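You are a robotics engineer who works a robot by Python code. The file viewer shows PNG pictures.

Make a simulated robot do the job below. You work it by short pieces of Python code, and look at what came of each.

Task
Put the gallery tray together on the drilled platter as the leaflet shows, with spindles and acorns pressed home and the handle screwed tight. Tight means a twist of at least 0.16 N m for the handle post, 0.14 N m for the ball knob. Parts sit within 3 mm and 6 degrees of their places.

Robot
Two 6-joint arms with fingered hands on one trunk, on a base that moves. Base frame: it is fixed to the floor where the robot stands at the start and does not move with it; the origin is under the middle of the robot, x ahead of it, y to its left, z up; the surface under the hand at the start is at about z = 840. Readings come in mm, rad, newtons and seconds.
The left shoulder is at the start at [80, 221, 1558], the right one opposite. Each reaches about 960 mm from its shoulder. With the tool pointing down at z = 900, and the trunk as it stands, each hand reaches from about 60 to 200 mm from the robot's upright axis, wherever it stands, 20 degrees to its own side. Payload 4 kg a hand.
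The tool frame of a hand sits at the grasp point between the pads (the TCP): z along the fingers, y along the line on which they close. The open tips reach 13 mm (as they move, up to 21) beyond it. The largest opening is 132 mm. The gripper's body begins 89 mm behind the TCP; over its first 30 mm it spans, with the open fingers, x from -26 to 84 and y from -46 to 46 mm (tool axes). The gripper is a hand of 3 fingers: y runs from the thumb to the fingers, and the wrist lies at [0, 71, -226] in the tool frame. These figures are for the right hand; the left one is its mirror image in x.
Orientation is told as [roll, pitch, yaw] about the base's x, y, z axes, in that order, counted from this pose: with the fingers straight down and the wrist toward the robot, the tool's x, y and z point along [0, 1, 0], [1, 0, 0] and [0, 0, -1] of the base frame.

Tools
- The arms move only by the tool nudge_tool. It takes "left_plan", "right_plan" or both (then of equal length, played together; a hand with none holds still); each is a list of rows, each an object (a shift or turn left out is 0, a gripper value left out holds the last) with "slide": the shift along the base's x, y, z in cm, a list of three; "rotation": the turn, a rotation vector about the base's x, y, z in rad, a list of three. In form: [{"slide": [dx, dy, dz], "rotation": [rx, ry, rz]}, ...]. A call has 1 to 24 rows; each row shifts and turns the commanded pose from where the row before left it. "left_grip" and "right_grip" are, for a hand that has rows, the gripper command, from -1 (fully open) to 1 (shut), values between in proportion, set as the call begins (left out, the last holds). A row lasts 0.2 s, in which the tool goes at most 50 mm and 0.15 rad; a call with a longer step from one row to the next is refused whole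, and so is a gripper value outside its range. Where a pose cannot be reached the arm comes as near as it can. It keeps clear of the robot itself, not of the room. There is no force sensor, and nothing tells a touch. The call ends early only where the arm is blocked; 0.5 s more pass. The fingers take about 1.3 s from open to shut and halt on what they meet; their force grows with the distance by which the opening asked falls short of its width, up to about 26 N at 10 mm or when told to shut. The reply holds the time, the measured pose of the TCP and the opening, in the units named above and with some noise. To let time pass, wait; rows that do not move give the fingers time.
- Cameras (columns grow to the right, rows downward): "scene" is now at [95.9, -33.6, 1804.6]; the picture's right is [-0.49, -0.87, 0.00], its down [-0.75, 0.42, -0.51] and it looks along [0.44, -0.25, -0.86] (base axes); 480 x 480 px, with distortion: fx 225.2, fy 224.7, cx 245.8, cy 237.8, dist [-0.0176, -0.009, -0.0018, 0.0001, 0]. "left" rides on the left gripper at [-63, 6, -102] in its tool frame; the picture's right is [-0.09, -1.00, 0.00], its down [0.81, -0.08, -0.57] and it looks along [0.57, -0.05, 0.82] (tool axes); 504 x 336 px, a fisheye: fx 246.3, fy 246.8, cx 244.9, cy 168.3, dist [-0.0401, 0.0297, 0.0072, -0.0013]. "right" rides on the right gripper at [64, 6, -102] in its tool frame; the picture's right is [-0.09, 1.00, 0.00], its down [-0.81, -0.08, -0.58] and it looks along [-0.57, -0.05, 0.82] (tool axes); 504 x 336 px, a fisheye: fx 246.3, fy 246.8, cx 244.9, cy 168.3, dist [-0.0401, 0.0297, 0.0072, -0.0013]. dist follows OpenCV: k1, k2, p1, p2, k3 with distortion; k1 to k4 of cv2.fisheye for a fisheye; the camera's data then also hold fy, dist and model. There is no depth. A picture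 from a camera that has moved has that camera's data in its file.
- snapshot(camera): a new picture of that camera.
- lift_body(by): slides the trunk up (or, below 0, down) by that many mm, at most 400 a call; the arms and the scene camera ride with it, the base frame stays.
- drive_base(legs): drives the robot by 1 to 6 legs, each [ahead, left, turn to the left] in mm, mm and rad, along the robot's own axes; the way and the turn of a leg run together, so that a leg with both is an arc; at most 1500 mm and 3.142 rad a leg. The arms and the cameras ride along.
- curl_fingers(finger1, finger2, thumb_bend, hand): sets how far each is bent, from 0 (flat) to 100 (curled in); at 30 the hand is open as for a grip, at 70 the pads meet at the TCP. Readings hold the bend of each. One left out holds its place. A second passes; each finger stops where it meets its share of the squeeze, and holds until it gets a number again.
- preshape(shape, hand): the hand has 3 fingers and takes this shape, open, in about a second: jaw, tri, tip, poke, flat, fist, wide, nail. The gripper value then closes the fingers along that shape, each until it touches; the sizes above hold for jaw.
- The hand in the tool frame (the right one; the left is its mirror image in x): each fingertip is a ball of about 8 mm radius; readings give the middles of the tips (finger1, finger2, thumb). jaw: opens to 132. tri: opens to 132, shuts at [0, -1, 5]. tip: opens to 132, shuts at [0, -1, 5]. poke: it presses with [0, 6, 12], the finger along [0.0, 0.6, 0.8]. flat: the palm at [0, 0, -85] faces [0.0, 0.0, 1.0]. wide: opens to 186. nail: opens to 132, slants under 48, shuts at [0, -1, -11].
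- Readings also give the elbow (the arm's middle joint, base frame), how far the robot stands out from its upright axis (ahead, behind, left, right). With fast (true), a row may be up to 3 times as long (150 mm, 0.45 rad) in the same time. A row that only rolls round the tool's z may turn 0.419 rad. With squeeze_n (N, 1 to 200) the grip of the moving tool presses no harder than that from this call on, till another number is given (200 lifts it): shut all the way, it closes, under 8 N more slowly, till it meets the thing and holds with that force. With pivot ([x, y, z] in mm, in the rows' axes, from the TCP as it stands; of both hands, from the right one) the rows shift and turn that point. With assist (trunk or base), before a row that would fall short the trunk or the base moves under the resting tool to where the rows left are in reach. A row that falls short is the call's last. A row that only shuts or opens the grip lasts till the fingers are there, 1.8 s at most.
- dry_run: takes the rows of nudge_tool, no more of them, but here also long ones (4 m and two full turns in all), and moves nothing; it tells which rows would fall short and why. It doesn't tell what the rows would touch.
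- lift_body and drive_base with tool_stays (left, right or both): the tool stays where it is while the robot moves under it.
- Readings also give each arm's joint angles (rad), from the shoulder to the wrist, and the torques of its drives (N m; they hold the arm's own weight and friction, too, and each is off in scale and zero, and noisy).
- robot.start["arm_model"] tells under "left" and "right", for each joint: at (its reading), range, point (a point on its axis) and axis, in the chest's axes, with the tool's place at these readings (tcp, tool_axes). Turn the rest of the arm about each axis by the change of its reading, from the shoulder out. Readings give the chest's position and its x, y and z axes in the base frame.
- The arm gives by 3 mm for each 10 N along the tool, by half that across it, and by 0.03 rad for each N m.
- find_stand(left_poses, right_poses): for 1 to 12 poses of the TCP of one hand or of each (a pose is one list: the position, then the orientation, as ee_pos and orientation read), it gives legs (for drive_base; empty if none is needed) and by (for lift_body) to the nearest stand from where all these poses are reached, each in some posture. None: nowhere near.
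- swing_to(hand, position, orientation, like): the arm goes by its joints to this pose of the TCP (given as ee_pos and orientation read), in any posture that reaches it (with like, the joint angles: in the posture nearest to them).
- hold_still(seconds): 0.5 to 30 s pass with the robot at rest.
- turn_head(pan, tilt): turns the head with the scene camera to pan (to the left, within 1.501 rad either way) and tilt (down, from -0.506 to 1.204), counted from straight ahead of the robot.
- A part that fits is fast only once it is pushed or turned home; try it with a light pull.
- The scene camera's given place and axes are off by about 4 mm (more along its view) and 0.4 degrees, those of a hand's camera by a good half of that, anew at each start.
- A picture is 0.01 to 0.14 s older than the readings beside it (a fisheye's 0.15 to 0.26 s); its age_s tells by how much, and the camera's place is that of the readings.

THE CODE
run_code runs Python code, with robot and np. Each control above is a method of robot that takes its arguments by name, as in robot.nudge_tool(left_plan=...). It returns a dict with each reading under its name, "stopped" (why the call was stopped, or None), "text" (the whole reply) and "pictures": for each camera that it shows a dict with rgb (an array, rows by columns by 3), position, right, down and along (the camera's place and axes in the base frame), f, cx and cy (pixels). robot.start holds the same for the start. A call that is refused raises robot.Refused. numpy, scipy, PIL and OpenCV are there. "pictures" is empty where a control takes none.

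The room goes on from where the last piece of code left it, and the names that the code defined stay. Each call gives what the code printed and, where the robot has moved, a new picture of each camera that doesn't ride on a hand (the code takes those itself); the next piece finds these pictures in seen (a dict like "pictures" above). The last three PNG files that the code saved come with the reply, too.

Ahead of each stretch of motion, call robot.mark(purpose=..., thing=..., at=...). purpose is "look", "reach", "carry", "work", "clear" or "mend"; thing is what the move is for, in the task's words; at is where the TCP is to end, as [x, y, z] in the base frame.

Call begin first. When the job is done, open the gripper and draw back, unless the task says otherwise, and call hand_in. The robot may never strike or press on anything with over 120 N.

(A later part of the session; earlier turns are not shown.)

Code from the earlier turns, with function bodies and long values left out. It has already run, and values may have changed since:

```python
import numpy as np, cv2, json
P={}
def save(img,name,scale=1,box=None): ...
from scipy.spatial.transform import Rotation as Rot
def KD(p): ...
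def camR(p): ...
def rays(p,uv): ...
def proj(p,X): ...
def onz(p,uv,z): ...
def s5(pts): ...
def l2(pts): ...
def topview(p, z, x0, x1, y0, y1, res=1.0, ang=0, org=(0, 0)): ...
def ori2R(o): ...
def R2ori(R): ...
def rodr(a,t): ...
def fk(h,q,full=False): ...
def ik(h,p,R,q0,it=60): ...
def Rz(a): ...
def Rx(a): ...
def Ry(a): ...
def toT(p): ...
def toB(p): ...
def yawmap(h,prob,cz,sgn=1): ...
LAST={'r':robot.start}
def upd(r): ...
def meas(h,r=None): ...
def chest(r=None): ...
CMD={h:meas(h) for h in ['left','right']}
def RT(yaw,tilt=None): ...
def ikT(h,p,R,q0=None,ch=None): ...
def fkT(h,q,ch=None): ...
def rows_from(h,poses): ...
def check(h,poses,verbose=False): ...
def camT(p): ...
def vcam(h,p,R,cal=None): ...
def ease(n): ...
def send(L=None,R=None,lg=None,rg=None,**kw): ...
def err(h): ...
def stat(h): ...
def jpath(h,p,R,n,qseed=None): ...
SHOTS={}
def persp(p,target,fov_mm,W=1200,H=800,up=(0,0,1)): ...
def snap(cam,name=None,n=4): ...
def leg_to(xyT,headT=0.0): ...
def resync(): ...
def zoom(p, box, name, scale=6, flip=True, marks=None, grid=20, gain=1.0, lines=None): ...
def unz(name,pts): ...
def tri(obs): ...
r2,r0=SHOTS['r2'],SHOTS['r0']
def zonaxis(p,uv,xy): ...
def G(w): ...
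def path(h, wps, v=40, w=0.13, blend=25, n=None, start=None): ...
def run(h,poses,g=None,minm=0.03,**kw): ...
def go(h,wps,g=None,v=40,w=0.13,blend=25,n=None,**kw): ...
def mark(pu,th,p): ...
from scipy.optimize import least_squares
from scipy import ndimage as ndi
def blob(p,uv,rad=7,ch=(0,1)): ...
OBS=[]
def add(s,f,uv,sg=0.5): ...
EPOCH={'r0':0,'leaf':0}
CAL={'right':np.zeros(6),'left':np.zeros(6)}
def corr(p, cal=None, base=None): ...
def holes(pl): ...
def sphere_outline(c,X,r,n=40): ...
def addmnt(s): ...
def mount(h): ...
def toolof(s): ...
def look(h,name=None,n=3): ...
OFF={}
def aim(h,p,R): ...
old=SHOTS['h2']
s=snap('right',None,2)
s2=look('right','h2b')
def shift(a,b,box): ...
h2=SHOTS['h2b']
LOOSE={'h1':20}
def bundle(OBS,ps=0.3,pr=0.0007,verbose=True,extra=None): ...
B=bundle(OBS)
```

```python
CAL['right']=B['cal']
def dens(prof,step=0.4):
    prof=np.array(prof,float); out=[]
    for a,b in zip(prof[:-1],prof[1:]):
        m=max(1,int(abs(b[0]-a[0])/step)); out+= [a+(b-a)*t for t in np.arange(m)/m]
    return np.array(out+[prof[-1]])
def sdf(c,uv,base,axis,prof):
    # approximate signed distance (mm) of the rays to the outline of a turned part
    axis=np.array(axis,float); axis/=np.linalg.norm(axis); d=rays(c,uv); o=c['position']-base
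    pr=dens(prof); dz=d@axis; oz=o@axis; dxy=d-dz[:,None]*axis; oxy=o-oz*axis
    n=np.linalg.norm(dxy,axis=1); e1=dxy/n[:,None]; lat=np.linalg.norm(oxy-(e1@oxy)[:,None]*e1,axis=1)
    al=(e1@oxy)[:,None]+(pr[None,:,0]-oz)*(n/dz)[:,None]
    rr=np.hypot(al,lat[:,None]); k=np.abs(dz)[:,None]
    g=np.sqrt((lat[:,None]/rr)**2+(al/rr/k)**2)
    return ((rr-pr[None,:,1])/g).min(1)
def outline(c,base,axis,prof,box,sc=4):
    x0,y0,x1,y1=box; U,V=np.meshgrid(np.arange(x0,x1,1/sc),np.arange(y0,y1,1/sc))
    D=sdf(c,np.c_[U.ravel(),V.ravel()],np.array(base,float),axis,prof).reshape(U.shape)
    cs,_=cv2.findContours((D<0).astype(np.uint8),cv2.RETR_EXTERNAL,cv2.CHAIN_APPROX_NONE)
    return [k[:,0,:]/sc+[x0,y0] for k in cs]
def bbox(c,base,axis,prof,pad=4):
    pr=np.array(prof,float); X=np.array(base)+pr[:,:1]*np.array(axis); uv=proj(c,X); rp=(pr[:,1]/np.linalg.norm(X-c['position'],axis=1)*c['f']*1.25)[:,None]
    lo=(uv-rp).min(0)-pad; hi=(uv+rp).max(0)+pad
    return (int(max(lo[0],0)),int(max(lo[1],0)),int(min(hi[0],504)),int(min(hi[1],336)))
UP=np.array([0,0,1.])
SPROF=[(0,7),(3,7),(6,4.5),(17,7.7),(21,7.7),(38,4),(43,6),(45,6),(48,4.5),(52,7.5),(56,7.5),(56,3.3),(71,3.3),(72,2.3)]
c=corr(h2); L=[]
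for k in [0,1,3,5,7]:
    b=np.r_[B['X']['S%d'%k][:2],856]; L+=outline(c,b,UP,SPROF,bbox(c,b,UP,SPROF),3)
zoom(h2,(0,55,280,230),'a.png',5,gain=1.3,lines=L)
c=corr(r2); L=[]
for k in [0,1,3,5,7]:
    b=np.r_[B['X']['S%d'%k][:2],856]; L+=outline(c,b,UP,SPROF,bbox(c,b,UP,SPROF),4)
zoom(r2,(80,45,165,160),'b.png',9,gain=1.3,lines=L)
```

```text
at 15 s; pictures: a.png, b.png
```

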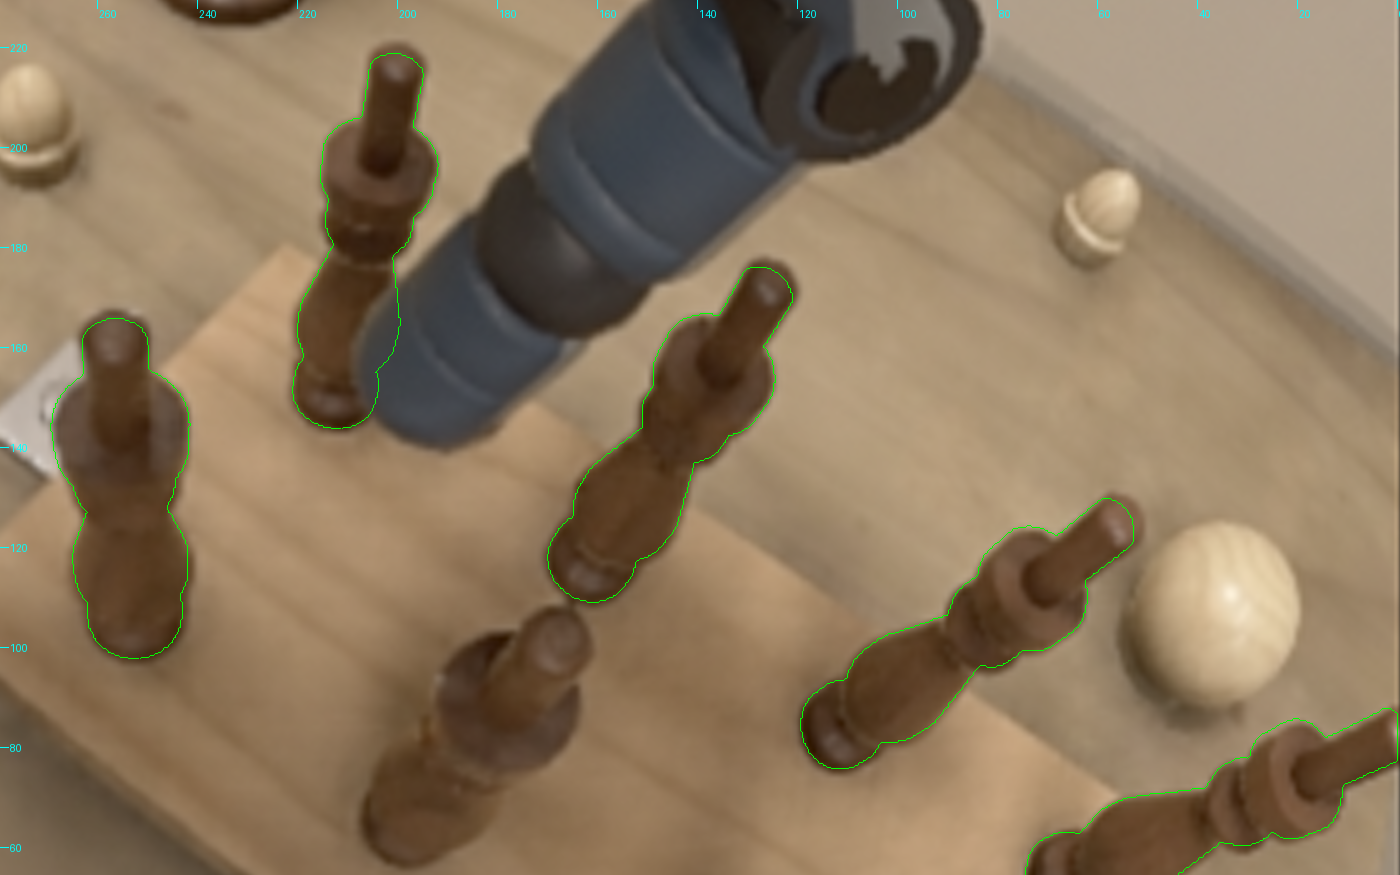

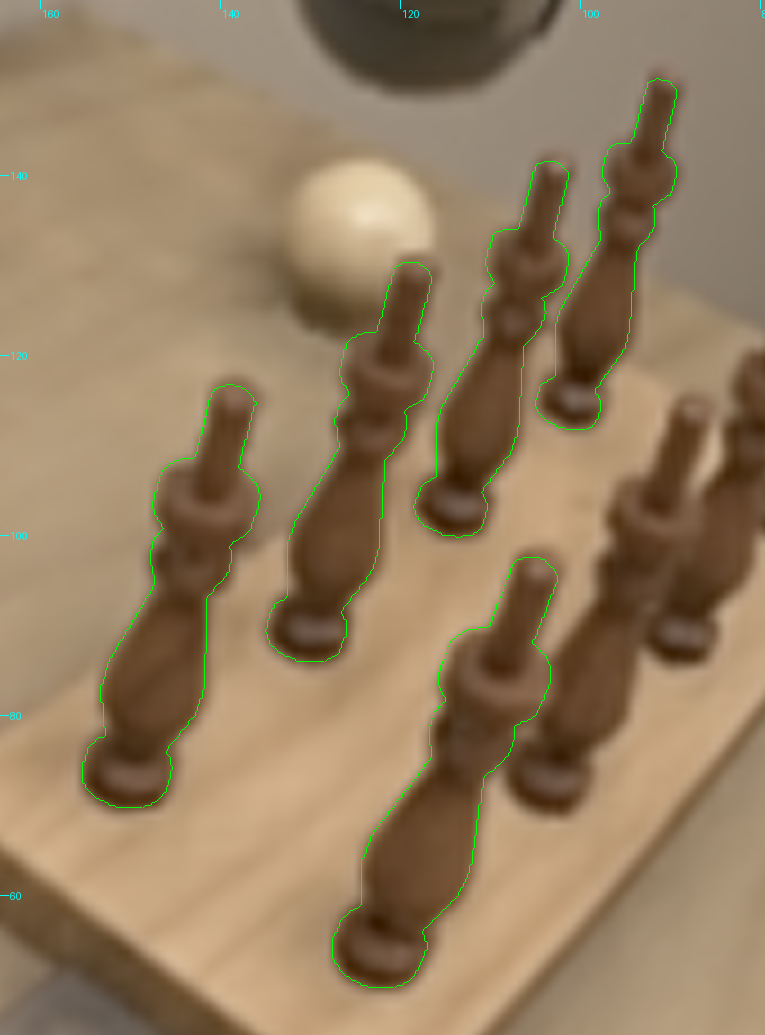

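```python
SPROF=[(0,7.2),(3,7.2),(6,4.5),(17,7.9),(21,7.9),(38,4.2),(43,6),(45,6),(48,4.5),(52,7.5),(56,7.5),(56,3.4),(72,3.4),(73,2.4)]
def toolcam(h,cal=None):
    t,Rc=mount(h); c={k:v for k,v in P[h].items() if k!='rgb'}; c.update(cam=h,position=t,right=Rc[:,0],down=Rc[:,1],along=Rc[:,2]); return corr(c,cal)
tc=toolcam('right')
def onx(c,uv,x):
    d=rays(c,uv); t=(x-c['position'][0])/d[:,0]; return c['position']+d*t[:,None]
f3=lambda a:(np.array([1511,1007])-np.array(a,float)+0.5)/3-0.5
print('thumb outer',onx(tc,f3([(1262,340),(1235,395),(1180,412),(1243,250),(1238,60),(1060,500),(960,582)]),0))
print('thumb disc',onx(tc,f3([(1262,340),(1200,360),(1180,412)]),10))
print('finger1 outer',onx(tc,f3([(232,480),(215,300),(208,150),(330,545),(420,625),(590,674)]),12))
print('finger1 disc',onx(tc,f3([(232,480),(297,493),(465,628),(413,615)]),22))
```

```text
thumb outer [[  0.   -73.55 -40.05]
 [  0.   -74.67 -28.04]
 [  0.   -65.   -24.31]
 [  0.   -61.27 -55.65]
 [  0.   -49.4  -80.28]
 [  0.   -50.25  -2.73]
 [ -0.   -37.57  22.67]]
thumb disc [[ 10.   -61.37 -49.23]
 [ 10.   -52.75 -45.56]
 [ 10.   -54.16 -35.95]]
finger1 outer [[ 12.    68.61 -39.11]
 [ 12.    53.52 -65.83]
 [ 12.    45.87 -80.81]
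 [ 12.    61.26 -23.1 ]
 [ 12.    57.39   1.65]
 [ 12.    33.01  24.08]]
finger1 disc [[ 22.    56.21 -50.59]
 [ 22.    49.19 -47.38]
 [ 22.    40.95 -16.38]
 [ 22.    46.91 -20.54]]
at 15 s; pictures: none, as the robot has not moved
```

```python
def settle(h,name=None,t=0.5,n=3):
    upd(robot.hold_still(seconds=t)); return look(h,name,n)
SPW=[np.array([692.2+50*(k%2),-204.8-49.9*(k//2),856.]) for k in range(8)]
YP=2.05; RP=RT(YP)
GOFF=np.array([0,2.5,26.])  # spindle foot in the tool frame
pk=SPW[0]-RP@GOFF; print(pk)
mark('reach','spindle',pk)
go('right',[aim('right',pk+[0,0,35],RT(2.12)),aim('right',pk+[0,0,22],RP),aim('right',pk,RP)],g=G(29),v=12,blend=5)
s=settle('right','g0'); stat('right'); print(s['tool'][0]-pk,OFF['right'][0],OFF['right'][1]*1000)
c=corr(s); L=[]
for k in [0,1,2]: L+=outline(c,SPW[k],UP,SPROF,bbox(c,SPW[k],UP,SPROF),3)
zoom(s,(60,40,400,300),'a.png',4,gain=1.3,lines=L)
```

```text
[ 693.35 -207.02  882.  ]
right t 17.3 pos [ 691.92 -206.04  880.8 ] err [-1.07 -3.05  1.25] [-5.  0.  0.] w 27.8 q [ 0.1   0.32  0.    1.22 -0.62 -1.19 -2.01] chest 1501.5
[-0.99  0.79 -1.18] [-0.62 -3.23  1.27] [-5.08 -0.35 -0.22]
at 17 s; pictures: scene, a.png
```

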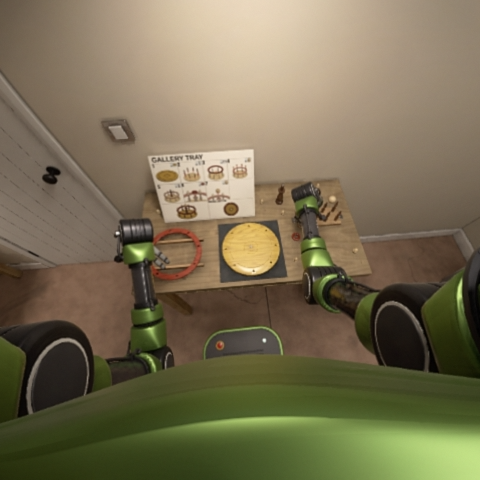

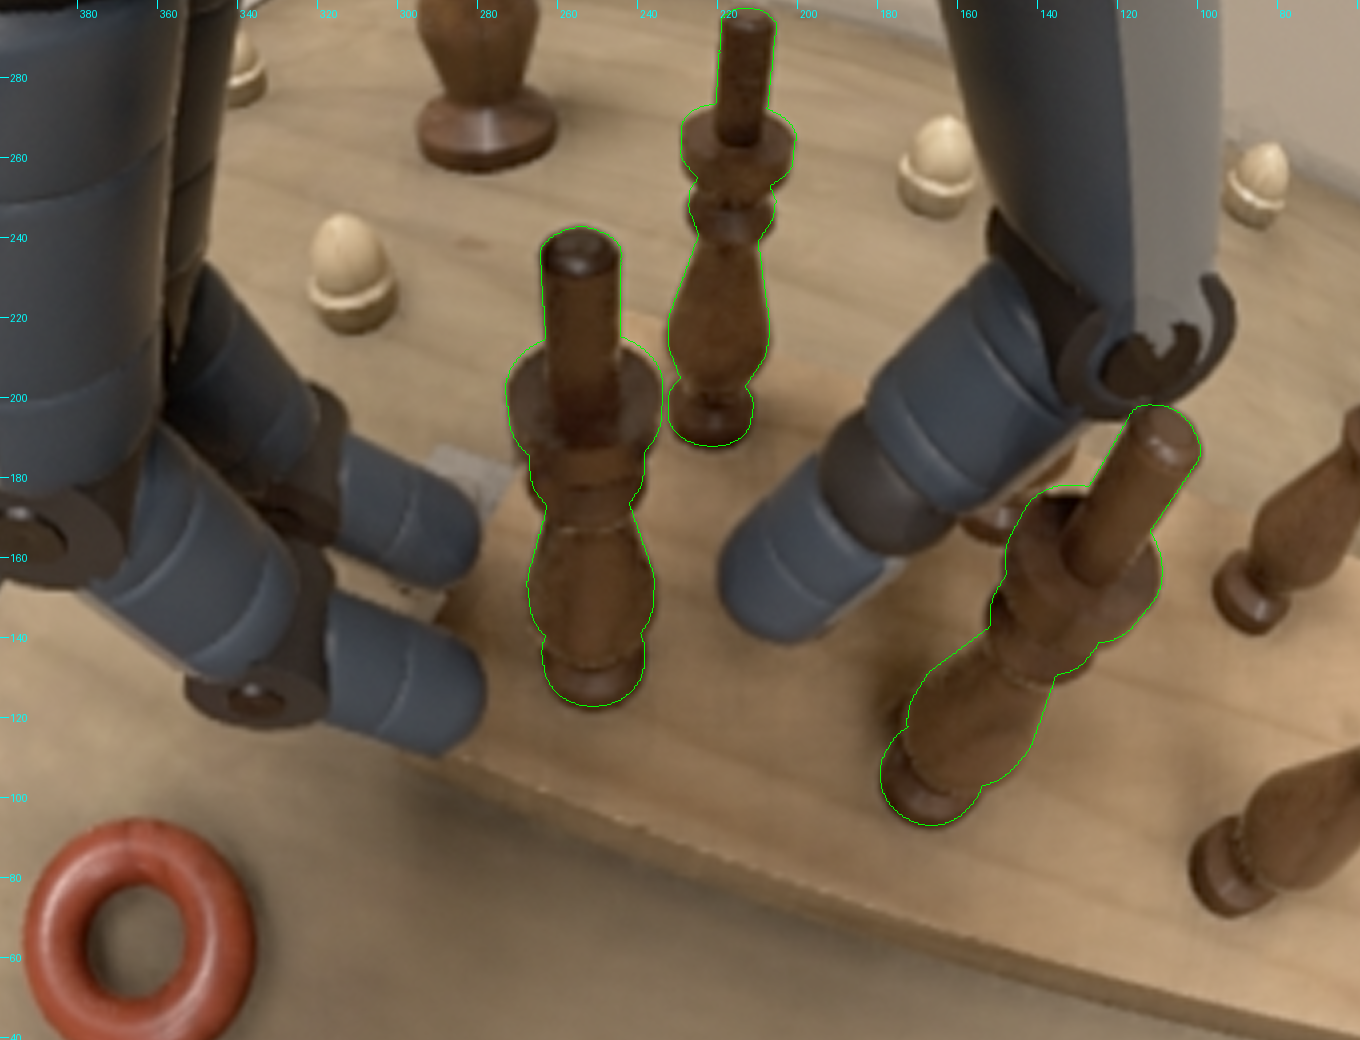

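```python
def grip(h,g,**kw):
    return send(**({'R':[CMD[h]],'rg':g} if h=='right' else {'L':[CMD[h]],'lg':g}),**kw)
grip('right',1.0); s=settle('right','g1'); stat('right'); print(LAST['r']['right_fingertips'],LAST['r']['right_bend'],LAST['r']['right_joint torques'])
print(s['tool'][0]-pk,OFF['right'][0],OFF['right'][1]*1000)
c=corr(s); L=[]
for k in [0,1,2]: L+=outline(c,SPW[k],UP,SPROF,bbox(c,SPW[k],UP,SPROF),3)
zoom(s,(140,80,340,260),'a.png',6,gain=1.3,lines=L)
```

```text
right t 19.3 pos [ 691.81 -205.88  880.7 ] err [-1.18 -2.88  1.15] [-3.  1.  0.] w 8.5 q [ 0.1   0.32  0.    1.22 -0.62 -1.19 -2.01] chest 1501.5
[[11.8, 10.0, 5.7], [-12.0, 11.2, 4.6], [0.1, -11.7, 3.0]] [69.0, 68.0, 67.0] [0.09, 15.15, -0.55, 7.0, -0.62, 0.28, -0.05]
[-1.13  0.95 -1.3 ] [-0.77 -3.07  1.16] [-4.45  0.16 -0.13]
at 19 s; pictures: scene, a.png
```

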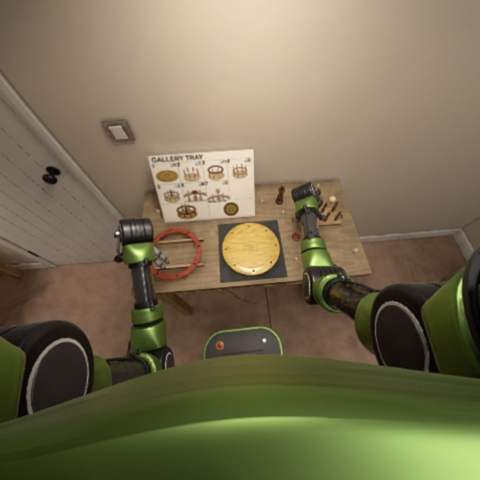

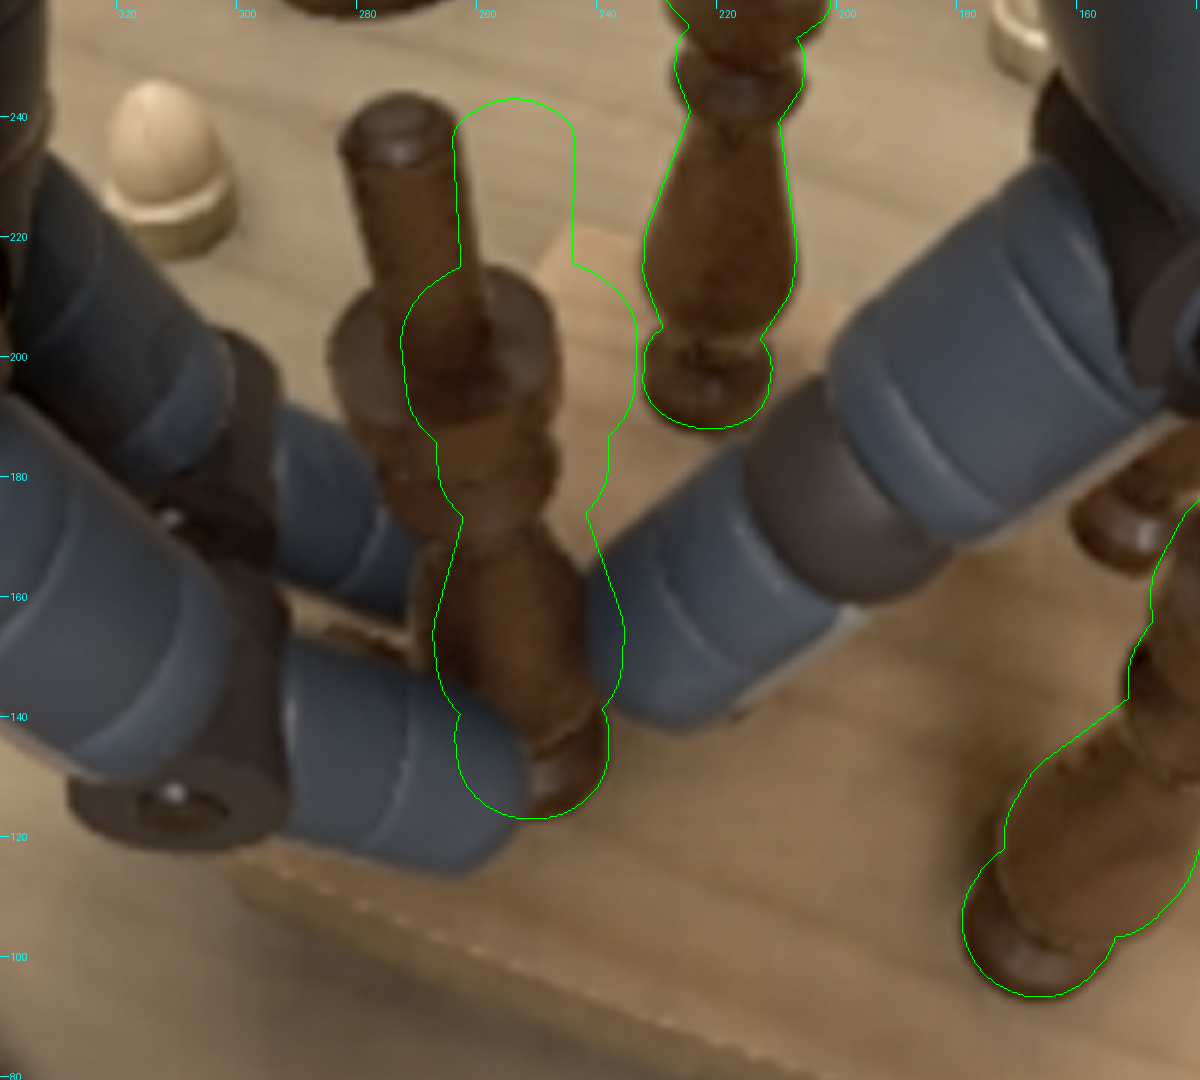

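```python
def samp(im,pts):
    return np.stack([ndi.map_coordinates(im[...,k],[pts[...,1],pts[...,0]],order=3,prefilter=False,mode='nearest') for k in range(im.shape[2])],-1)
def spl(s):
    if 'spl' not in s: s['spl']=np.stack([ndi.spline_filter(s['rgbf'][...,k].astype(float),3) for k in range(3)],-1)
    return s['spl']
def contour_n(c,base,axis,prof,step=1.5):
    bx=bbox(c,base,axis,prof); L=outline(c,base,axis,prof,bx,2)
    if not L: return np.zeros((0,2)),np.zeros((0,2))
    k=max(L,key=len); k=k[::max(1,int(step*2))].astype(float)
    f=lambda u:sdf(c,u,np.array(base,float),axis,prof)
    d=f(k); g=np.c_[f(k+[0.3,0])-f(k-[0.3,0]),f(k+[0,0.3])-f(k-[0,0.3])]/0.6; gn=np.linalg.norm(g,axis=1)+1e-9
    n=g/gn[:,None]; k=k-n*np.clip(d/gn,-1,1)[:,None]
    ok=(k[:,0]>3)&(k[:,0]<500)&(k[:,1]>3)&(k[:,1]<332)
    return k[ok],n[ok]
def brown(col): return (col[...,0]>1.18*col[...,2]+3)&(col[...,0]<150)
def find_edges(s,k,n,rng=3,mode='dark',thr=28):
    t=np.arange(-rng-2.5,rng+2.51,0.25); pr=samp(spl(s),k[:,None,:]+t[None,:,None]*n[:,None,:]); Y=pr@[0.35,0.5,0.15]
    if mode=='light': Y=-Y
    g=(Y[:,4:]-Y[:,:-4]); tt=t[2:-2]; out=[]
    for i in range(len(k)):
        gi=np.where(np.abs(tt)<=rng,g[i]*np.exp(-tt**2/(2*(1.5*rng)**2)),-1); j=int(np.argmax(gi))
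        if gi[j]<=0 or abs(tt[j])>=rng-0.01: continue
        a,b,c_=g[i,j-1:j+2]; den=a-2*b+c_; o=np.clip(0.5*(a-c_)/den,-1,1) if den<0 else 0
        J=j+2; ins,ou=pr[i,J-7],pr[i,J+7]
        if Y[i,J+7]-Y[i,J-7]<thr: continue
        if mode=='dark' and (not brown(ins) or ou[0]<ou[2]*1.1): continue
        out.append(k[i]+n[i]*(tt[j]+o*0.25))
    return np.array(out).reshape(-1,2)
# refine the profile on the untouched spindles
data=[]
for nm,ks in [('g0',[0,1,2]),('h2b',[0,3,5])]:
    s=SHOTS[nm]; c=corr(s)
    for k in ks:
        kk,nn=contour_n(c,SPW[k],UP,SPROF); data.append((c,k,find_edges(s,kk,nn,2)))
print([len(d[2]) for d in data])
P0=np.array(SPROF,float)
def mkprof(x):
    p=P0+x.reshape(-1,2); p[11,0]=p[10,0]; p[:,0]=np.maximum.accumulate(p[:,0]); return p
def res(x):
    p=mkprof(x[:28]); r=[sdf(c,e,SPW[k]+np.r_[x[28+2*i:30+2*i],0],UP,p) for i,(c,k,e) in enumerate(data)]
    return np.r_[np.concatenate(r)/0.12,(x[:28].reshape(-1,2)/[0.8,0.6]).ravel(),x[28:]/0.5]
so=least_squares(res,np.zeros(40),loss='soft_l1',diff_step=None,max_nfev=15,x_scale=1.0)
SPROF2=mkprof(so.x[:28]); print(SPROF2.T,so.x[28:].reshape(-1,2),np.median(np.abs(so.fun))*0.12)
```

```text
[157, 158, 131, 104, 108, 110]
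[[-0.39  3.86  6.3  16.98 18.82 37.24 42.31 45.01 47.87 50.41 55.48 55.48 72.28 73.31]
 [ 7.31  7.45  3.76  8.23  8.28  4.06  6.4   5.22  4.24  7.24  7.39  3.34  3.33  2.44]] [[-0.4  -0.08]
 [-0.29  0.03]
 [-0.26 -0.07]
 [-0.09 -0.08]
 [ 0.19 -0.08]
 [ 0.16 -0.15]] 0.06588174551732914
at 19 s; pictures: none, as the robot has not moved
```

```python
SPROF=[tuple(v) for v in SPROF2]; SPROF[0]=(-0.3,7.3)
def fit_lathe(s,base,axis,prof,zg=19,sp=(1.5,1.5,1.5),sa=0.1,rngs=(10,5,2.5,2),mode='dark',thr=28,keep=None,c=None):
    c=c or corr(s); axis=np.array(axis,float)/np.linalg.norm(axis); g0=np.array(base,float)+axis*zg
    def un(x):
        a=axis+np.r_[x[3:5],0]; a/=np.linalg.norm(a); return g0+x[:3]-a*zg,a
    x=np.zeros(5)
    for rg in rngs:
        b,a=un(x); k,n=contour_n(c,b,a,prof)
        if keep is not None: m=keep(k); k,n=k[m],n[m]
        e=find_edges(s,k,n,rg,mode,thr)
        if len(e)<10: return None
        fs=0.12*max(1,rg/2)
        so=least_squares(lambda x:np.r_[sdf(c,e,*un(x),prof)/fs*0.5,x[:3]/sp,x[3:]/sa],x,loss='soft_l1' if rg>3 else 'cauchy',x_scale=[1,1,1,.02,.02]); x=so.x
    b,a=un(x); d=sdf(c,e,b,a,prof)
    return dict(base=b,axis=a,e=e,med=np.median(np.abs(d)),n=len(e),inl=int((np.abs(d)<0.3).sum()),sd=np.sqrt(np.diag(np.linalg.inv(so.jac.T@so.jac))))
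def intool(s,f):
    p,R=s['tool']; return R.T@(f['base']-p),R.T@f['axis']
def showfit(s,f,prof,name='a.png',box=None,sc=6,marks=None):
    c=corr(s); bx=bbox(c,f['base'],f['axis'],prof)
    mk=f['e'] if marks is None else np.r_[f['e'],marks]
    return zoom(s,box or (max(bx[0]-45,0),max(bx[1]-25,0),bx[2]+45,min(bx[3]+10,336)),name,sc,gain=1.3,lines=outline(c,f['base'],f['axis'],prof,bx,3),marks=mk)
s=SHOTS['g1']; p,R=s['tool']
f=fit_lathe(s,SPW[0],UP+R@[0,0.09,0],SPROF); print({k:v for k,v in f.items() if k!='e'}); print(intool(s,f),f['base']-SPW[0])
showfit(s,f,SPROF)
```

```text
{'base': array([ 691.76, -204.8 ,  856.93]), 'axis': array([-0.03,  0.08,  1.  ]), 'med': np.float64(0.055979601690370105), 'n': 118, 'inl': 116, 'sd': array([0.21, 0.1 , 0.32, 0.  , 0.  ])}
(array([-0.27,  1.37, 23.77]), array([-0.  ,  0.08, -1.  ])) [-0.44  0.    0.93]
at 19 s; pictures: a.png
```

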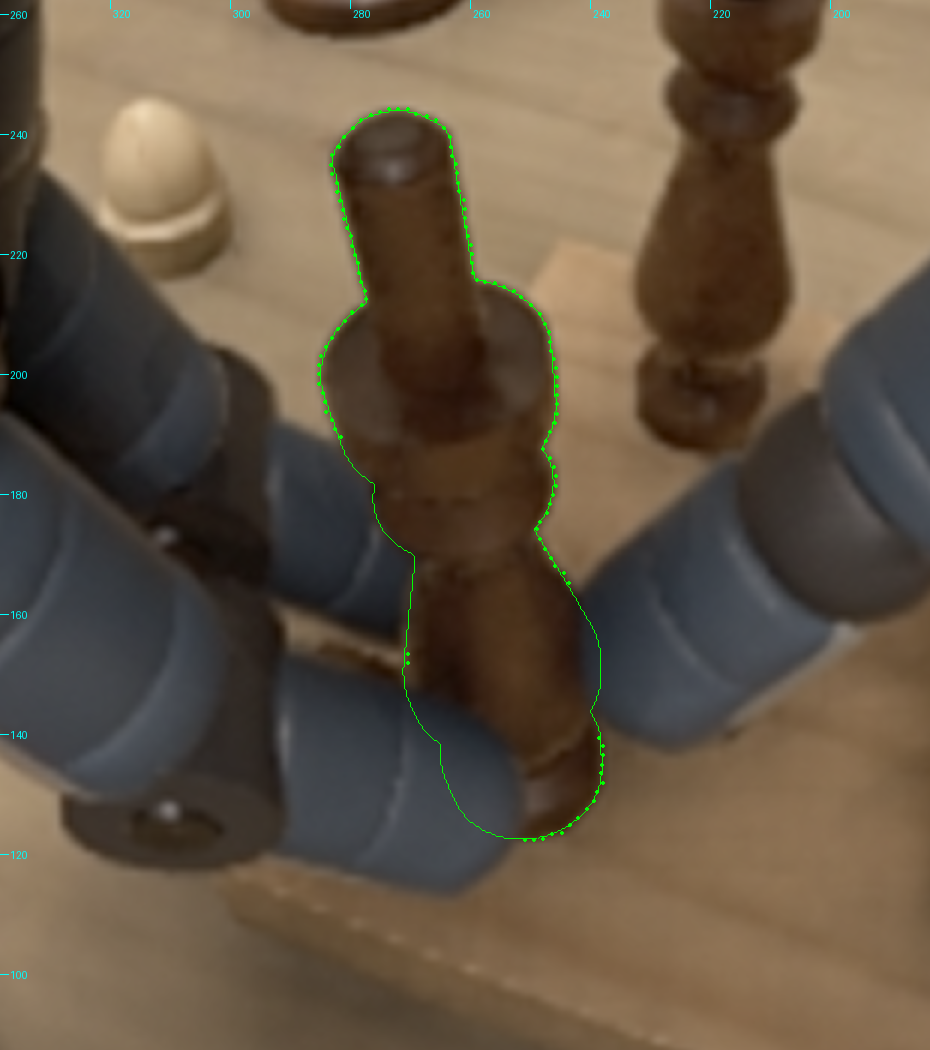

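```python
def align(a,b):
    a=np.array(a,float)/np.linalg.norm(a); b=np.array(b,float)/np.linalg.norm(b); v=np.cross(a,b); n=np.linalg.norm(v)
    return np.eye(3) if n<1e-9 else Rot.from_rotvec(v/n*np.arctan2(n,a@b)).as_matrix()
def pose_for(held,foot,yaw,ax=UP):
    b,a=held; R=RT(yaw); R=align(R@a,ax)@R; return np.array(foot,float)-R@b,R
held=intool(s,f); PL_=B['pl'].copy(); HW=holes(PL_)
p0,Rc0=CMD['right']
tp,tR=pose_for(held,HW[2]+[0,0,32],2.4)
mark('carry','spindle',tp-[0,0,32])
go('right',[(p0+f['axis']*22,Rc0)],v=8)
go('right',[(p0+[-5,10,65],Rc0),aim('right',tp+[15,-40,30],tR),aim('right',tp,tR)],v=40,blend=22)
s=settle('right','c0'); stat('right'); print(LAST['r']['right_fingertips'],OFF['right'][0],OFF['right'][1]*1000)
p,R=s['tool']; f=fit_lathe(s,p+R@held[0],R@held[1],SPROF); print({k:v for k,v in f.items() if k!='e'}); print(intool(s,f))
showfit(s,f,SPROF,marks=proj(corr(s),HW))
zoom(s,(0,0,504,336),'b.png',3,grid=50,marks=proj(corr(s),HW))
b=snap('left','lc0',3); zoom(b,(0,0,504,336),'c.png',3,grid=50)
```

```text
right t 24.5 pos [586.3  154.97 914.9 ] err [-0.77 -2.5  -0.86] [-4. -5.  6.] w 8.1 q [-0.63  0.25  0.    1.43 -0.6  -1.55 -1.78] chest 1501.1
[[11.8, 8.8, 5.2], [-12.0, 11.2, 4.6], [0.2, -12.5, 2.9]] [-0.4  -2.44 -2.04] [-3.05 -3.04  4.18]
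{'base': array([585.2 , 157.61, 889.73]), 'axis': array([-0.01,  0.  ,  1.  ]), 'med': np.float64(0.062388253581219445), 'n': 107, 'inl': 102, 'sd': array([0.18, 0.18, 0.31, 0.  , 0.  ])}
(array([-0.81,  0.85, 24.14]), array([ 0.  ,  0.09, -1.  ]))
at 25 s; pictures: scene, a.png, b.png, c.png
```

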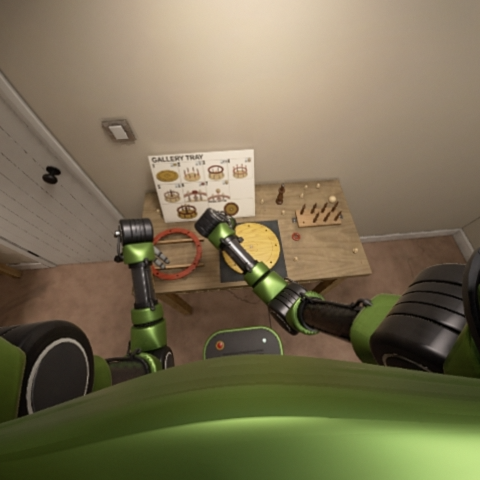

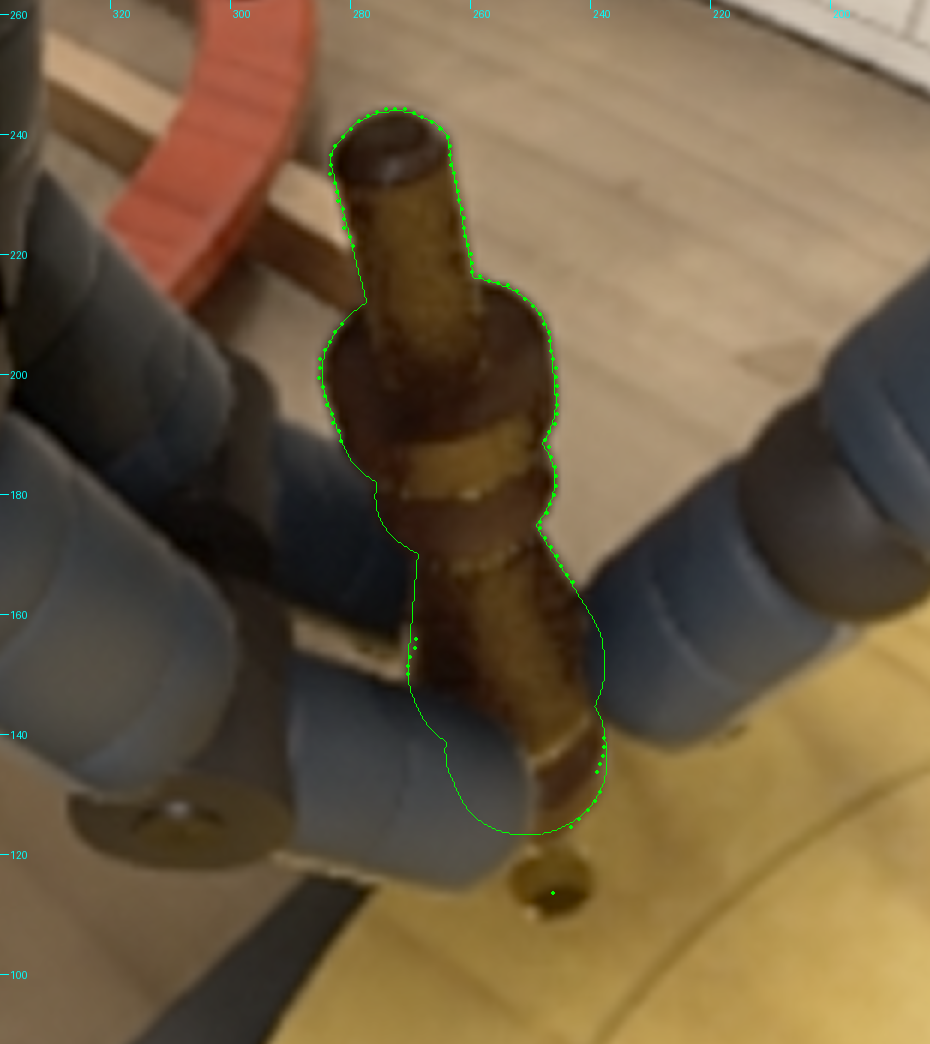

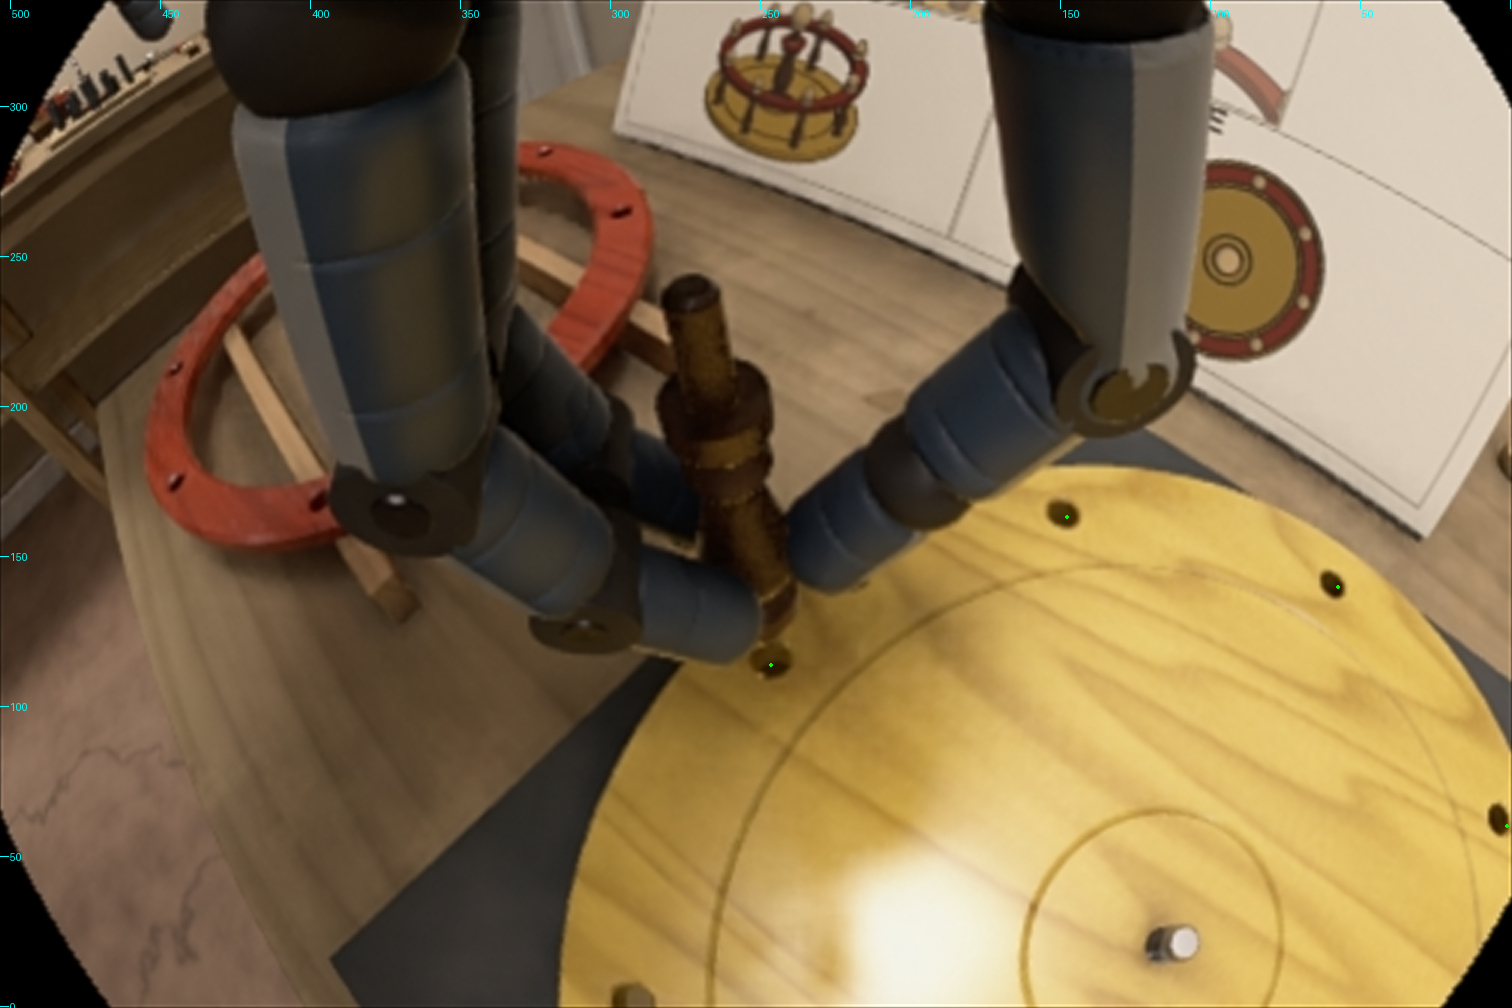

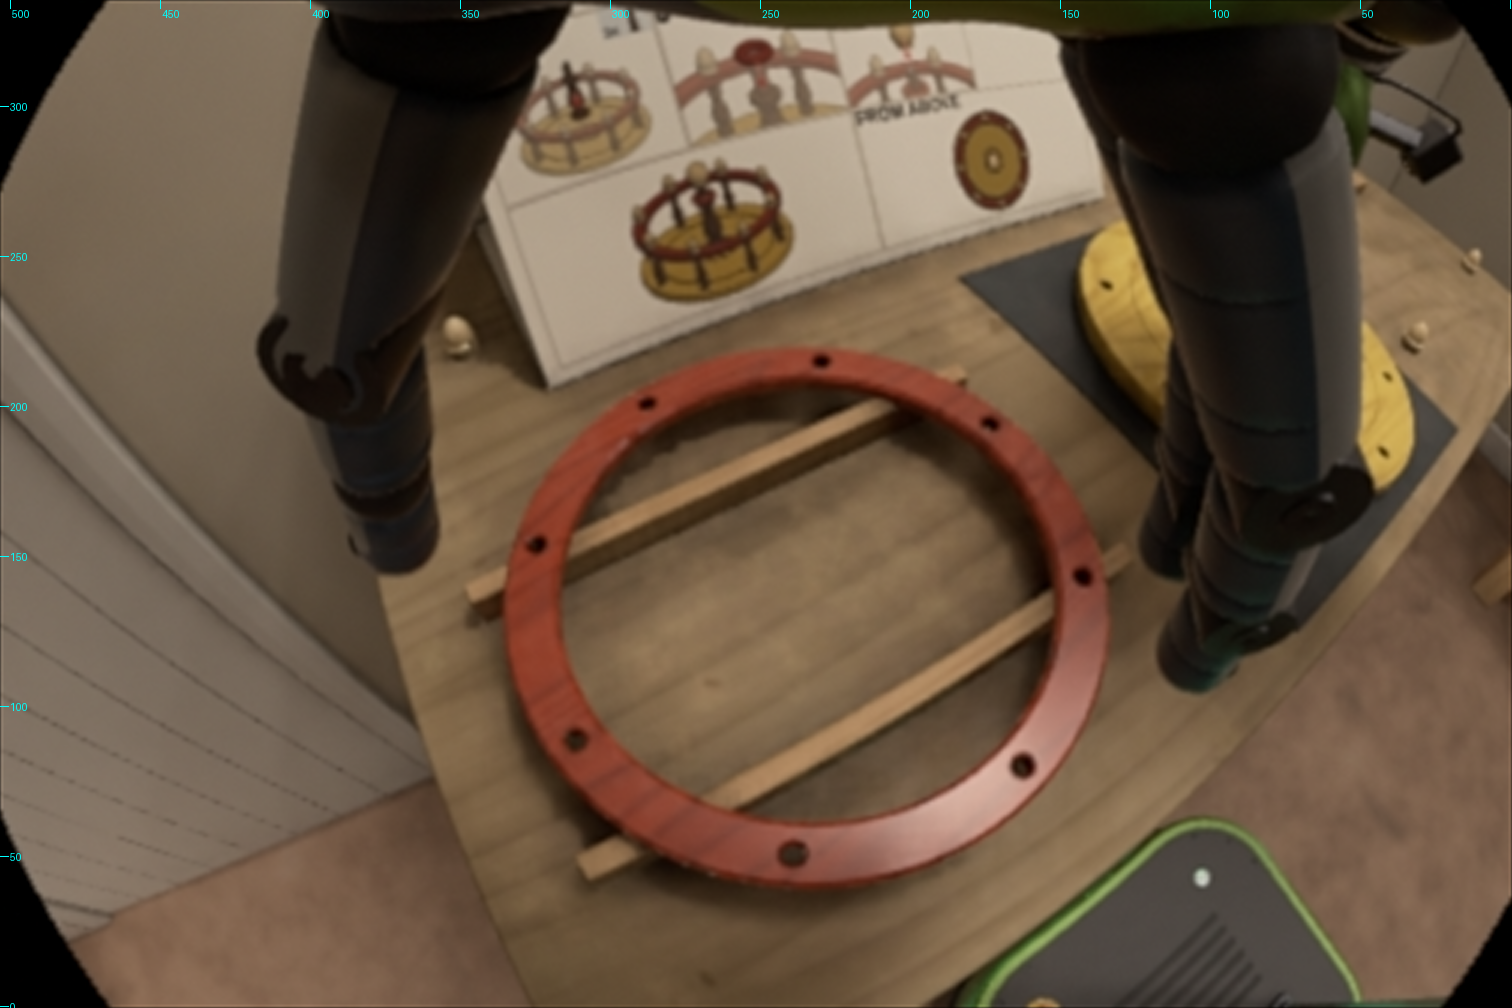

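```python
def fit_hole(s,X,r0=4.3,rng=2.0,thr=20,c=None,sign=1,wts=(0.5,0.5,0),fixr=None,skip=None):
    c=c or corr(s); X=np.array(X,float).copy(); r=r0; im=spl(s)
    ang=np.arange(36)*np.pi/18; D=np.c_[np.cos(ang),np.sin(ang),np.zeros(36)]
    for it in range(3):
        rg=rng if it==0 else min(rng,1.2); t=np.arange(-rg-1,rg+1.01,0.1)
        Pw=X+D[:,None,:]*(r+t)[None,:,None]; uv=proj(c,Pw.reshape(-1,3)).reshape(36,len(t),2)
        Y=sign*(samp(im,uv)@np.array(wts)); g=Y[:,6:]-Y[:,:-6]; tt=t[3:-3]; pts=[]
        for i in range(36):
            if skip is not None and skip(uv[i,len(t)//2]): continue
            if uv[i].min()<1 or uv[i,:,0].max()>502 or uv[i,:,1].max()>334: continue
            j=int(np.argmax(np.where(np.abs(tt)<=rg,g[i],-1e9)))
            if abs(tt[j])>=rg-0.05 or Y[i,min(j+11,len(t)-1)]-Y[i,max(j-5,0)]<thr: continue
            pts.append(X[:2]+D[i,:2]*(r+tt[j]))
        if len(pts)<10: return None
        pts=np.array(pts)
        so=least_squares(lambda x:np.r_[np.linalg.norm(pts-x[:2],axis=1)-x[2],(x[2]-(fixr or r0))*(5 if fixr else 0.05)],np.r_[X[:2],r],loss='cauchy',f_scale=0.2)
        X[:2]=so.x[:2]; r=so.x[2]
    return dict(X=X,r=r,n=len(pts),med=np.median(np.abs(so.fun)),uv=proj(c,X)[0])
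s=SHOTS['c0']
for k in [2,1,0,7,3]:
    h=fit_hole(s,HW[k],rng=3); print(k,h and (h['X']-HW[k],h['r'],h['n'],h['med']))
    if h and h['n']>28: add('c0','H%d'%k,h['uv'],0.25)
base_=B['base']
for k in range(8):
    c=corr(SHOTS['r0'],None,base_); h=fit_hole(SHOTS['r0'] if 'rgbf' in SHOTS['r0'] else SHOTS['r0'].update(rgbf=SHOTS['r0']['rgb'].astype(np.float32)) or SHOTS['r0'],HW[k],c=c)
    print('r0',k,h and (h['X']-HW[k],h['r'],h['n'],h['med']))
g0=SHOTS['g0']
for k in [0,1,2]:
    ff=fit_lathe(g0,SPW[k],UP,SPROF,sa=0.002,rngs=(2,2)); top=ff['base']+ff['axis']*72.3; print(k,ff['base']-SPW[k]); add('g0','T%d'%k,proj(corr(g0),top),0.3); add('g0','F%d'%k,proj(corr(g0),ff['base']),0.3)
for nm,ks in [('h2b',[0,1]),('r2',[0,1])]:
    for k in ks:
        sh=SHOTS[nm]; ff=fit_lathe(sh,SPW[k],UP,SPROF,sa=0.002,rngs=(2,2)); top=ff['base']+ff['axis']*72.3; print(nm,k,ff['base']-SPW[k]); add(nm,'T%d'%k,proj(corr(sh),top),0.3); add(nm,'F%d'%k,proj(corr(sh),ff['base']),0.3)
OBS[:]=[o for o in OBS if o[1] not in('T2','F2')]
B=bundle(OBS)
for k in ['T0','F0','T1','F1','k1','k2']: print(k,B['X'][k])
zoom(s,(225,100,275,150),'a.png',18,gain=1.5,grid=10)
```

```text
2 (array([1.01, 1.21, 0.  ]), np.float64(4.54510686208672), 32, np.float64(0.15564238220250726))
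1 (array([0.13, 1.27, 0.  ]), np.float64(4.234321596530404), 36, np.float64(0.11078679871706942))
0 (array([-0.35,  2.3 ,  0.  ]), np.float64(4.098632324254837), 36, np.float64(0.03104603175007803))
7 (array([0.07, 3.55, 0.  ]), np.float64(4.13148576600627), 25, np.float64(0.071089018809535))
3 None
r0 0 (array([0.13, 0.55, 0.  ]), np.float64(4.161072423028649), 36, np.float64(0.10198345418888444))
r0 1 (array([0.21, 0.6 , 0.  ]), np.float64(4.223184891009217), 36, np.float64(0.09898960884505481))
r0 2 (array([0.  , 0.16, 0.  ]), np.float64(4.841183798569262), 36, np.float64(0.10228020652693726))
r0 3 (array([0.1 , 0.01, 0.  ]), np.float64(4.653427466278996), 36, np.float64(0.10633735005122613))
r0 4 (array([-0.19,  0.03,  0.  ]), np.float64(4.560960983763657), 36, np.float64(0.10612858599254338))
r0 5 (array([-0.01,  0.34,  0.  ]), np.float64(4.013478814573215), 22, np.float64(0.10624187515896377))
r0 6 (array([-0.02,  0.14,  0.  ]), np.float64(4.142511693479851), 36, np.float64(0.13957967095157997))
r0 7 (array([0.06, 0.3 , 0.  ]), np.float64(3.9998386366650975), 36, np.float64(0.17197184401683296))
0 [-0.53 -0.21  0.17]
1 [-0.12 -0.04 -0.19]
2 [-0.3  -0.12  0.02]
h2b 0 [-0.3  -0.33  0.58]
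h2b 1 [ 0.03 -0.07  0.13]
r2 0 [-0.1  -1.28 -0.65]
r2 1 [ 0.01 -0.9  -0.62]
cal [-0.72 -2.13  3.16] [-6.51 -5.09  0.67] sd [0.43 0.75 0.64] [1.63 1.34 1.15]
base [-1.09  0.58] -0.19059024205367958 platter [584.72  50.83 859.85 107.93] -1.0671086621708723 sd [0.48 0.52 0.91 0.2 ] 1.582515240126901 cost 40.17284452156026 154
c0 rms 0.25 [ 0.07  0.19 -0.37] [-0.15 -0.2  -0.15]
g0 rms 0.04 [-0.16  0.    0.02] [-0.02 -0.08  0.03]
h1 rms 0.22 [2.26 1.52 0.61] [-6.09 -7.45  8.47]
h2b rms 0.26 [ 0.11 -0.12  0.17] [ 0.19 -0.12 -0.17]
leaf rms 0.15 [-0.05  0.08  0.09] [-0.19  0.08 -0.13]
r0 rms 0.6 [-0.08 -0.22  0.13] [0.04 0.11 0.26]
r2 rms 0.27 [0.08 0.01 0.03] [-0.05  0.08  0.16]
[('r0', 'screw', array([0.3, 1.2])), ('r2', 'rackF', array([0.3, 0.8]))]
T0 [ 691.62 -204.57  927.7 ]
F0 [ 691.6  -204.81  855.28]
T1 [ 741.82 -204.59  927.61]
F1 [ 741.88 -204.86  855.23]
k1 [ 786.53 -133.81  839.43]
k2 [784.94 -38.77 838.46]
at 25 s; pictures: a.png
```

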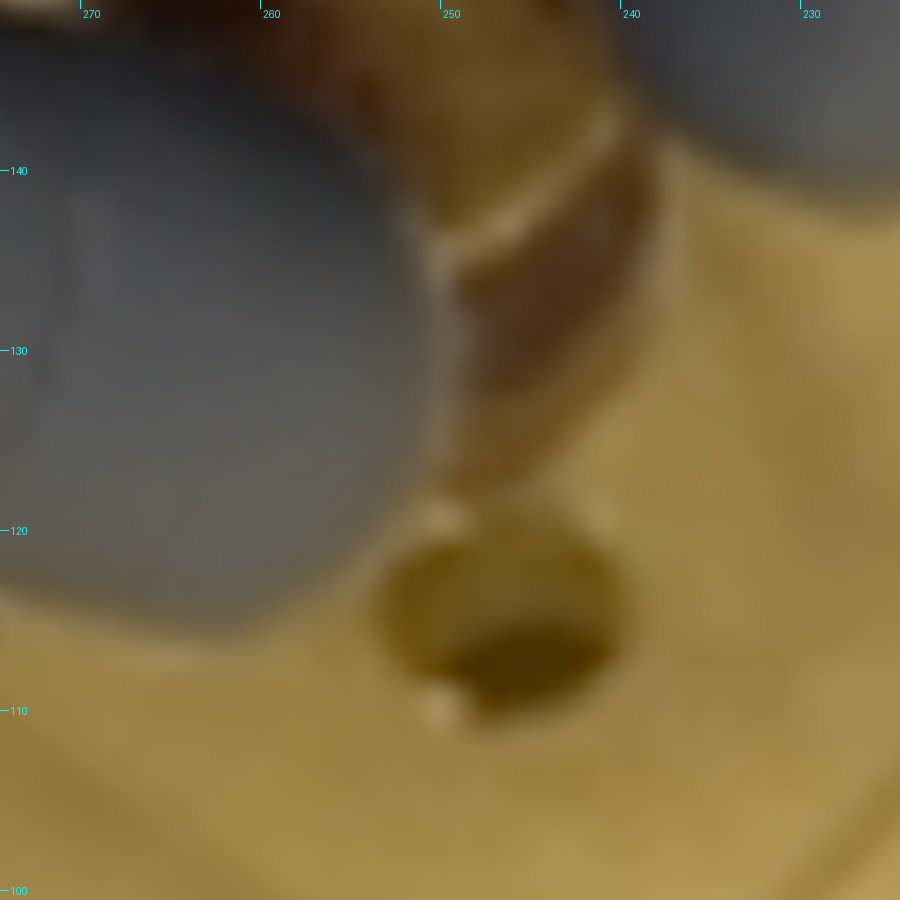

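```python
CAL['right']=B['cal']; PL_=B['pl'].copy(); HW=holes(PL_)
SPW=[np.array([691.7+50*(k%2),-204.8-50*(k//2),855.3]) for k in range(8)]
np.set_printoptions(precision=3)
for nm in ['g1','c0']:
    sh=SHOTS[nm]; sh['tool']=toolof(sh); p,R=sh['tool']
    f=fit_lathe(sh,p+R@held[0],R@held[1],SPROF,rngs=(3,2,2),thr=15); print(nm,f['base'],f['n'],f['med'],intool(sh,f))
held=intool(sh,f)
np.set_printoptions(precision=2)
h=fit_hole(sh,HW[2]); print(h['X']-HW[2])
tp,tR=pose_for(held,HW[2]+[0,0,15],2.4)
go('right',[aim('right',tp,tR)],v=8)
s=settle('right','c1'); stat('right'); print(OFF['right'][0],OFF['right'][1]*1000)
p,R=s['tool']; f=fit_lathe(s,p+R@held[0],R@held[1],SPROF,rngs=(3,2,2),thr=15); print(f['base']-HW[2],f['axis']*1000,intool(s,f))
for k in [1,0]: h=fit_hole(s,HW[k]); print(k,h and h['X']-HW[k])
showfit(s,f,SPROF,marks=proj(corr(s),HW))
```

```text
g1 [ 691.373 -204.522  856.476] 123 0.05580835996822295 (array([-0.08 ,  1.766, 24.355]), array([-0.002,  0.084, -0.996]))
c0 [584.595 157.677 889.216] 121 0.07308627298021107 (array([-0.449,  1.298, 24.691]), array([-0.004,  0.092, -0.996]))
[ 0.03 -0.18  0.  ]
right t 25.9 pos [585.35 156.62 900.4 ] err [-2.15 -1.75 -0.95] [-2. -3.  3.] w 8.1 q [-0.63  0.26  0.    1.38 -0.59 -1.51 -1.76] chest 1501.1
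[-1.1  -1.04 -0.85] [-2.32 -4.17  2.97]
[-0.43  1.65 16.41] [ -6.26  -6.64 999.96] (array([-0.78,  1.29, 24.47]), array([ 0.  ,  0.09, -1.  ]))
1 [0.14 1.05 0.  ]
0 [0.46 0.84 0.  ]
at 26 s; pictures: scene, a.png
```

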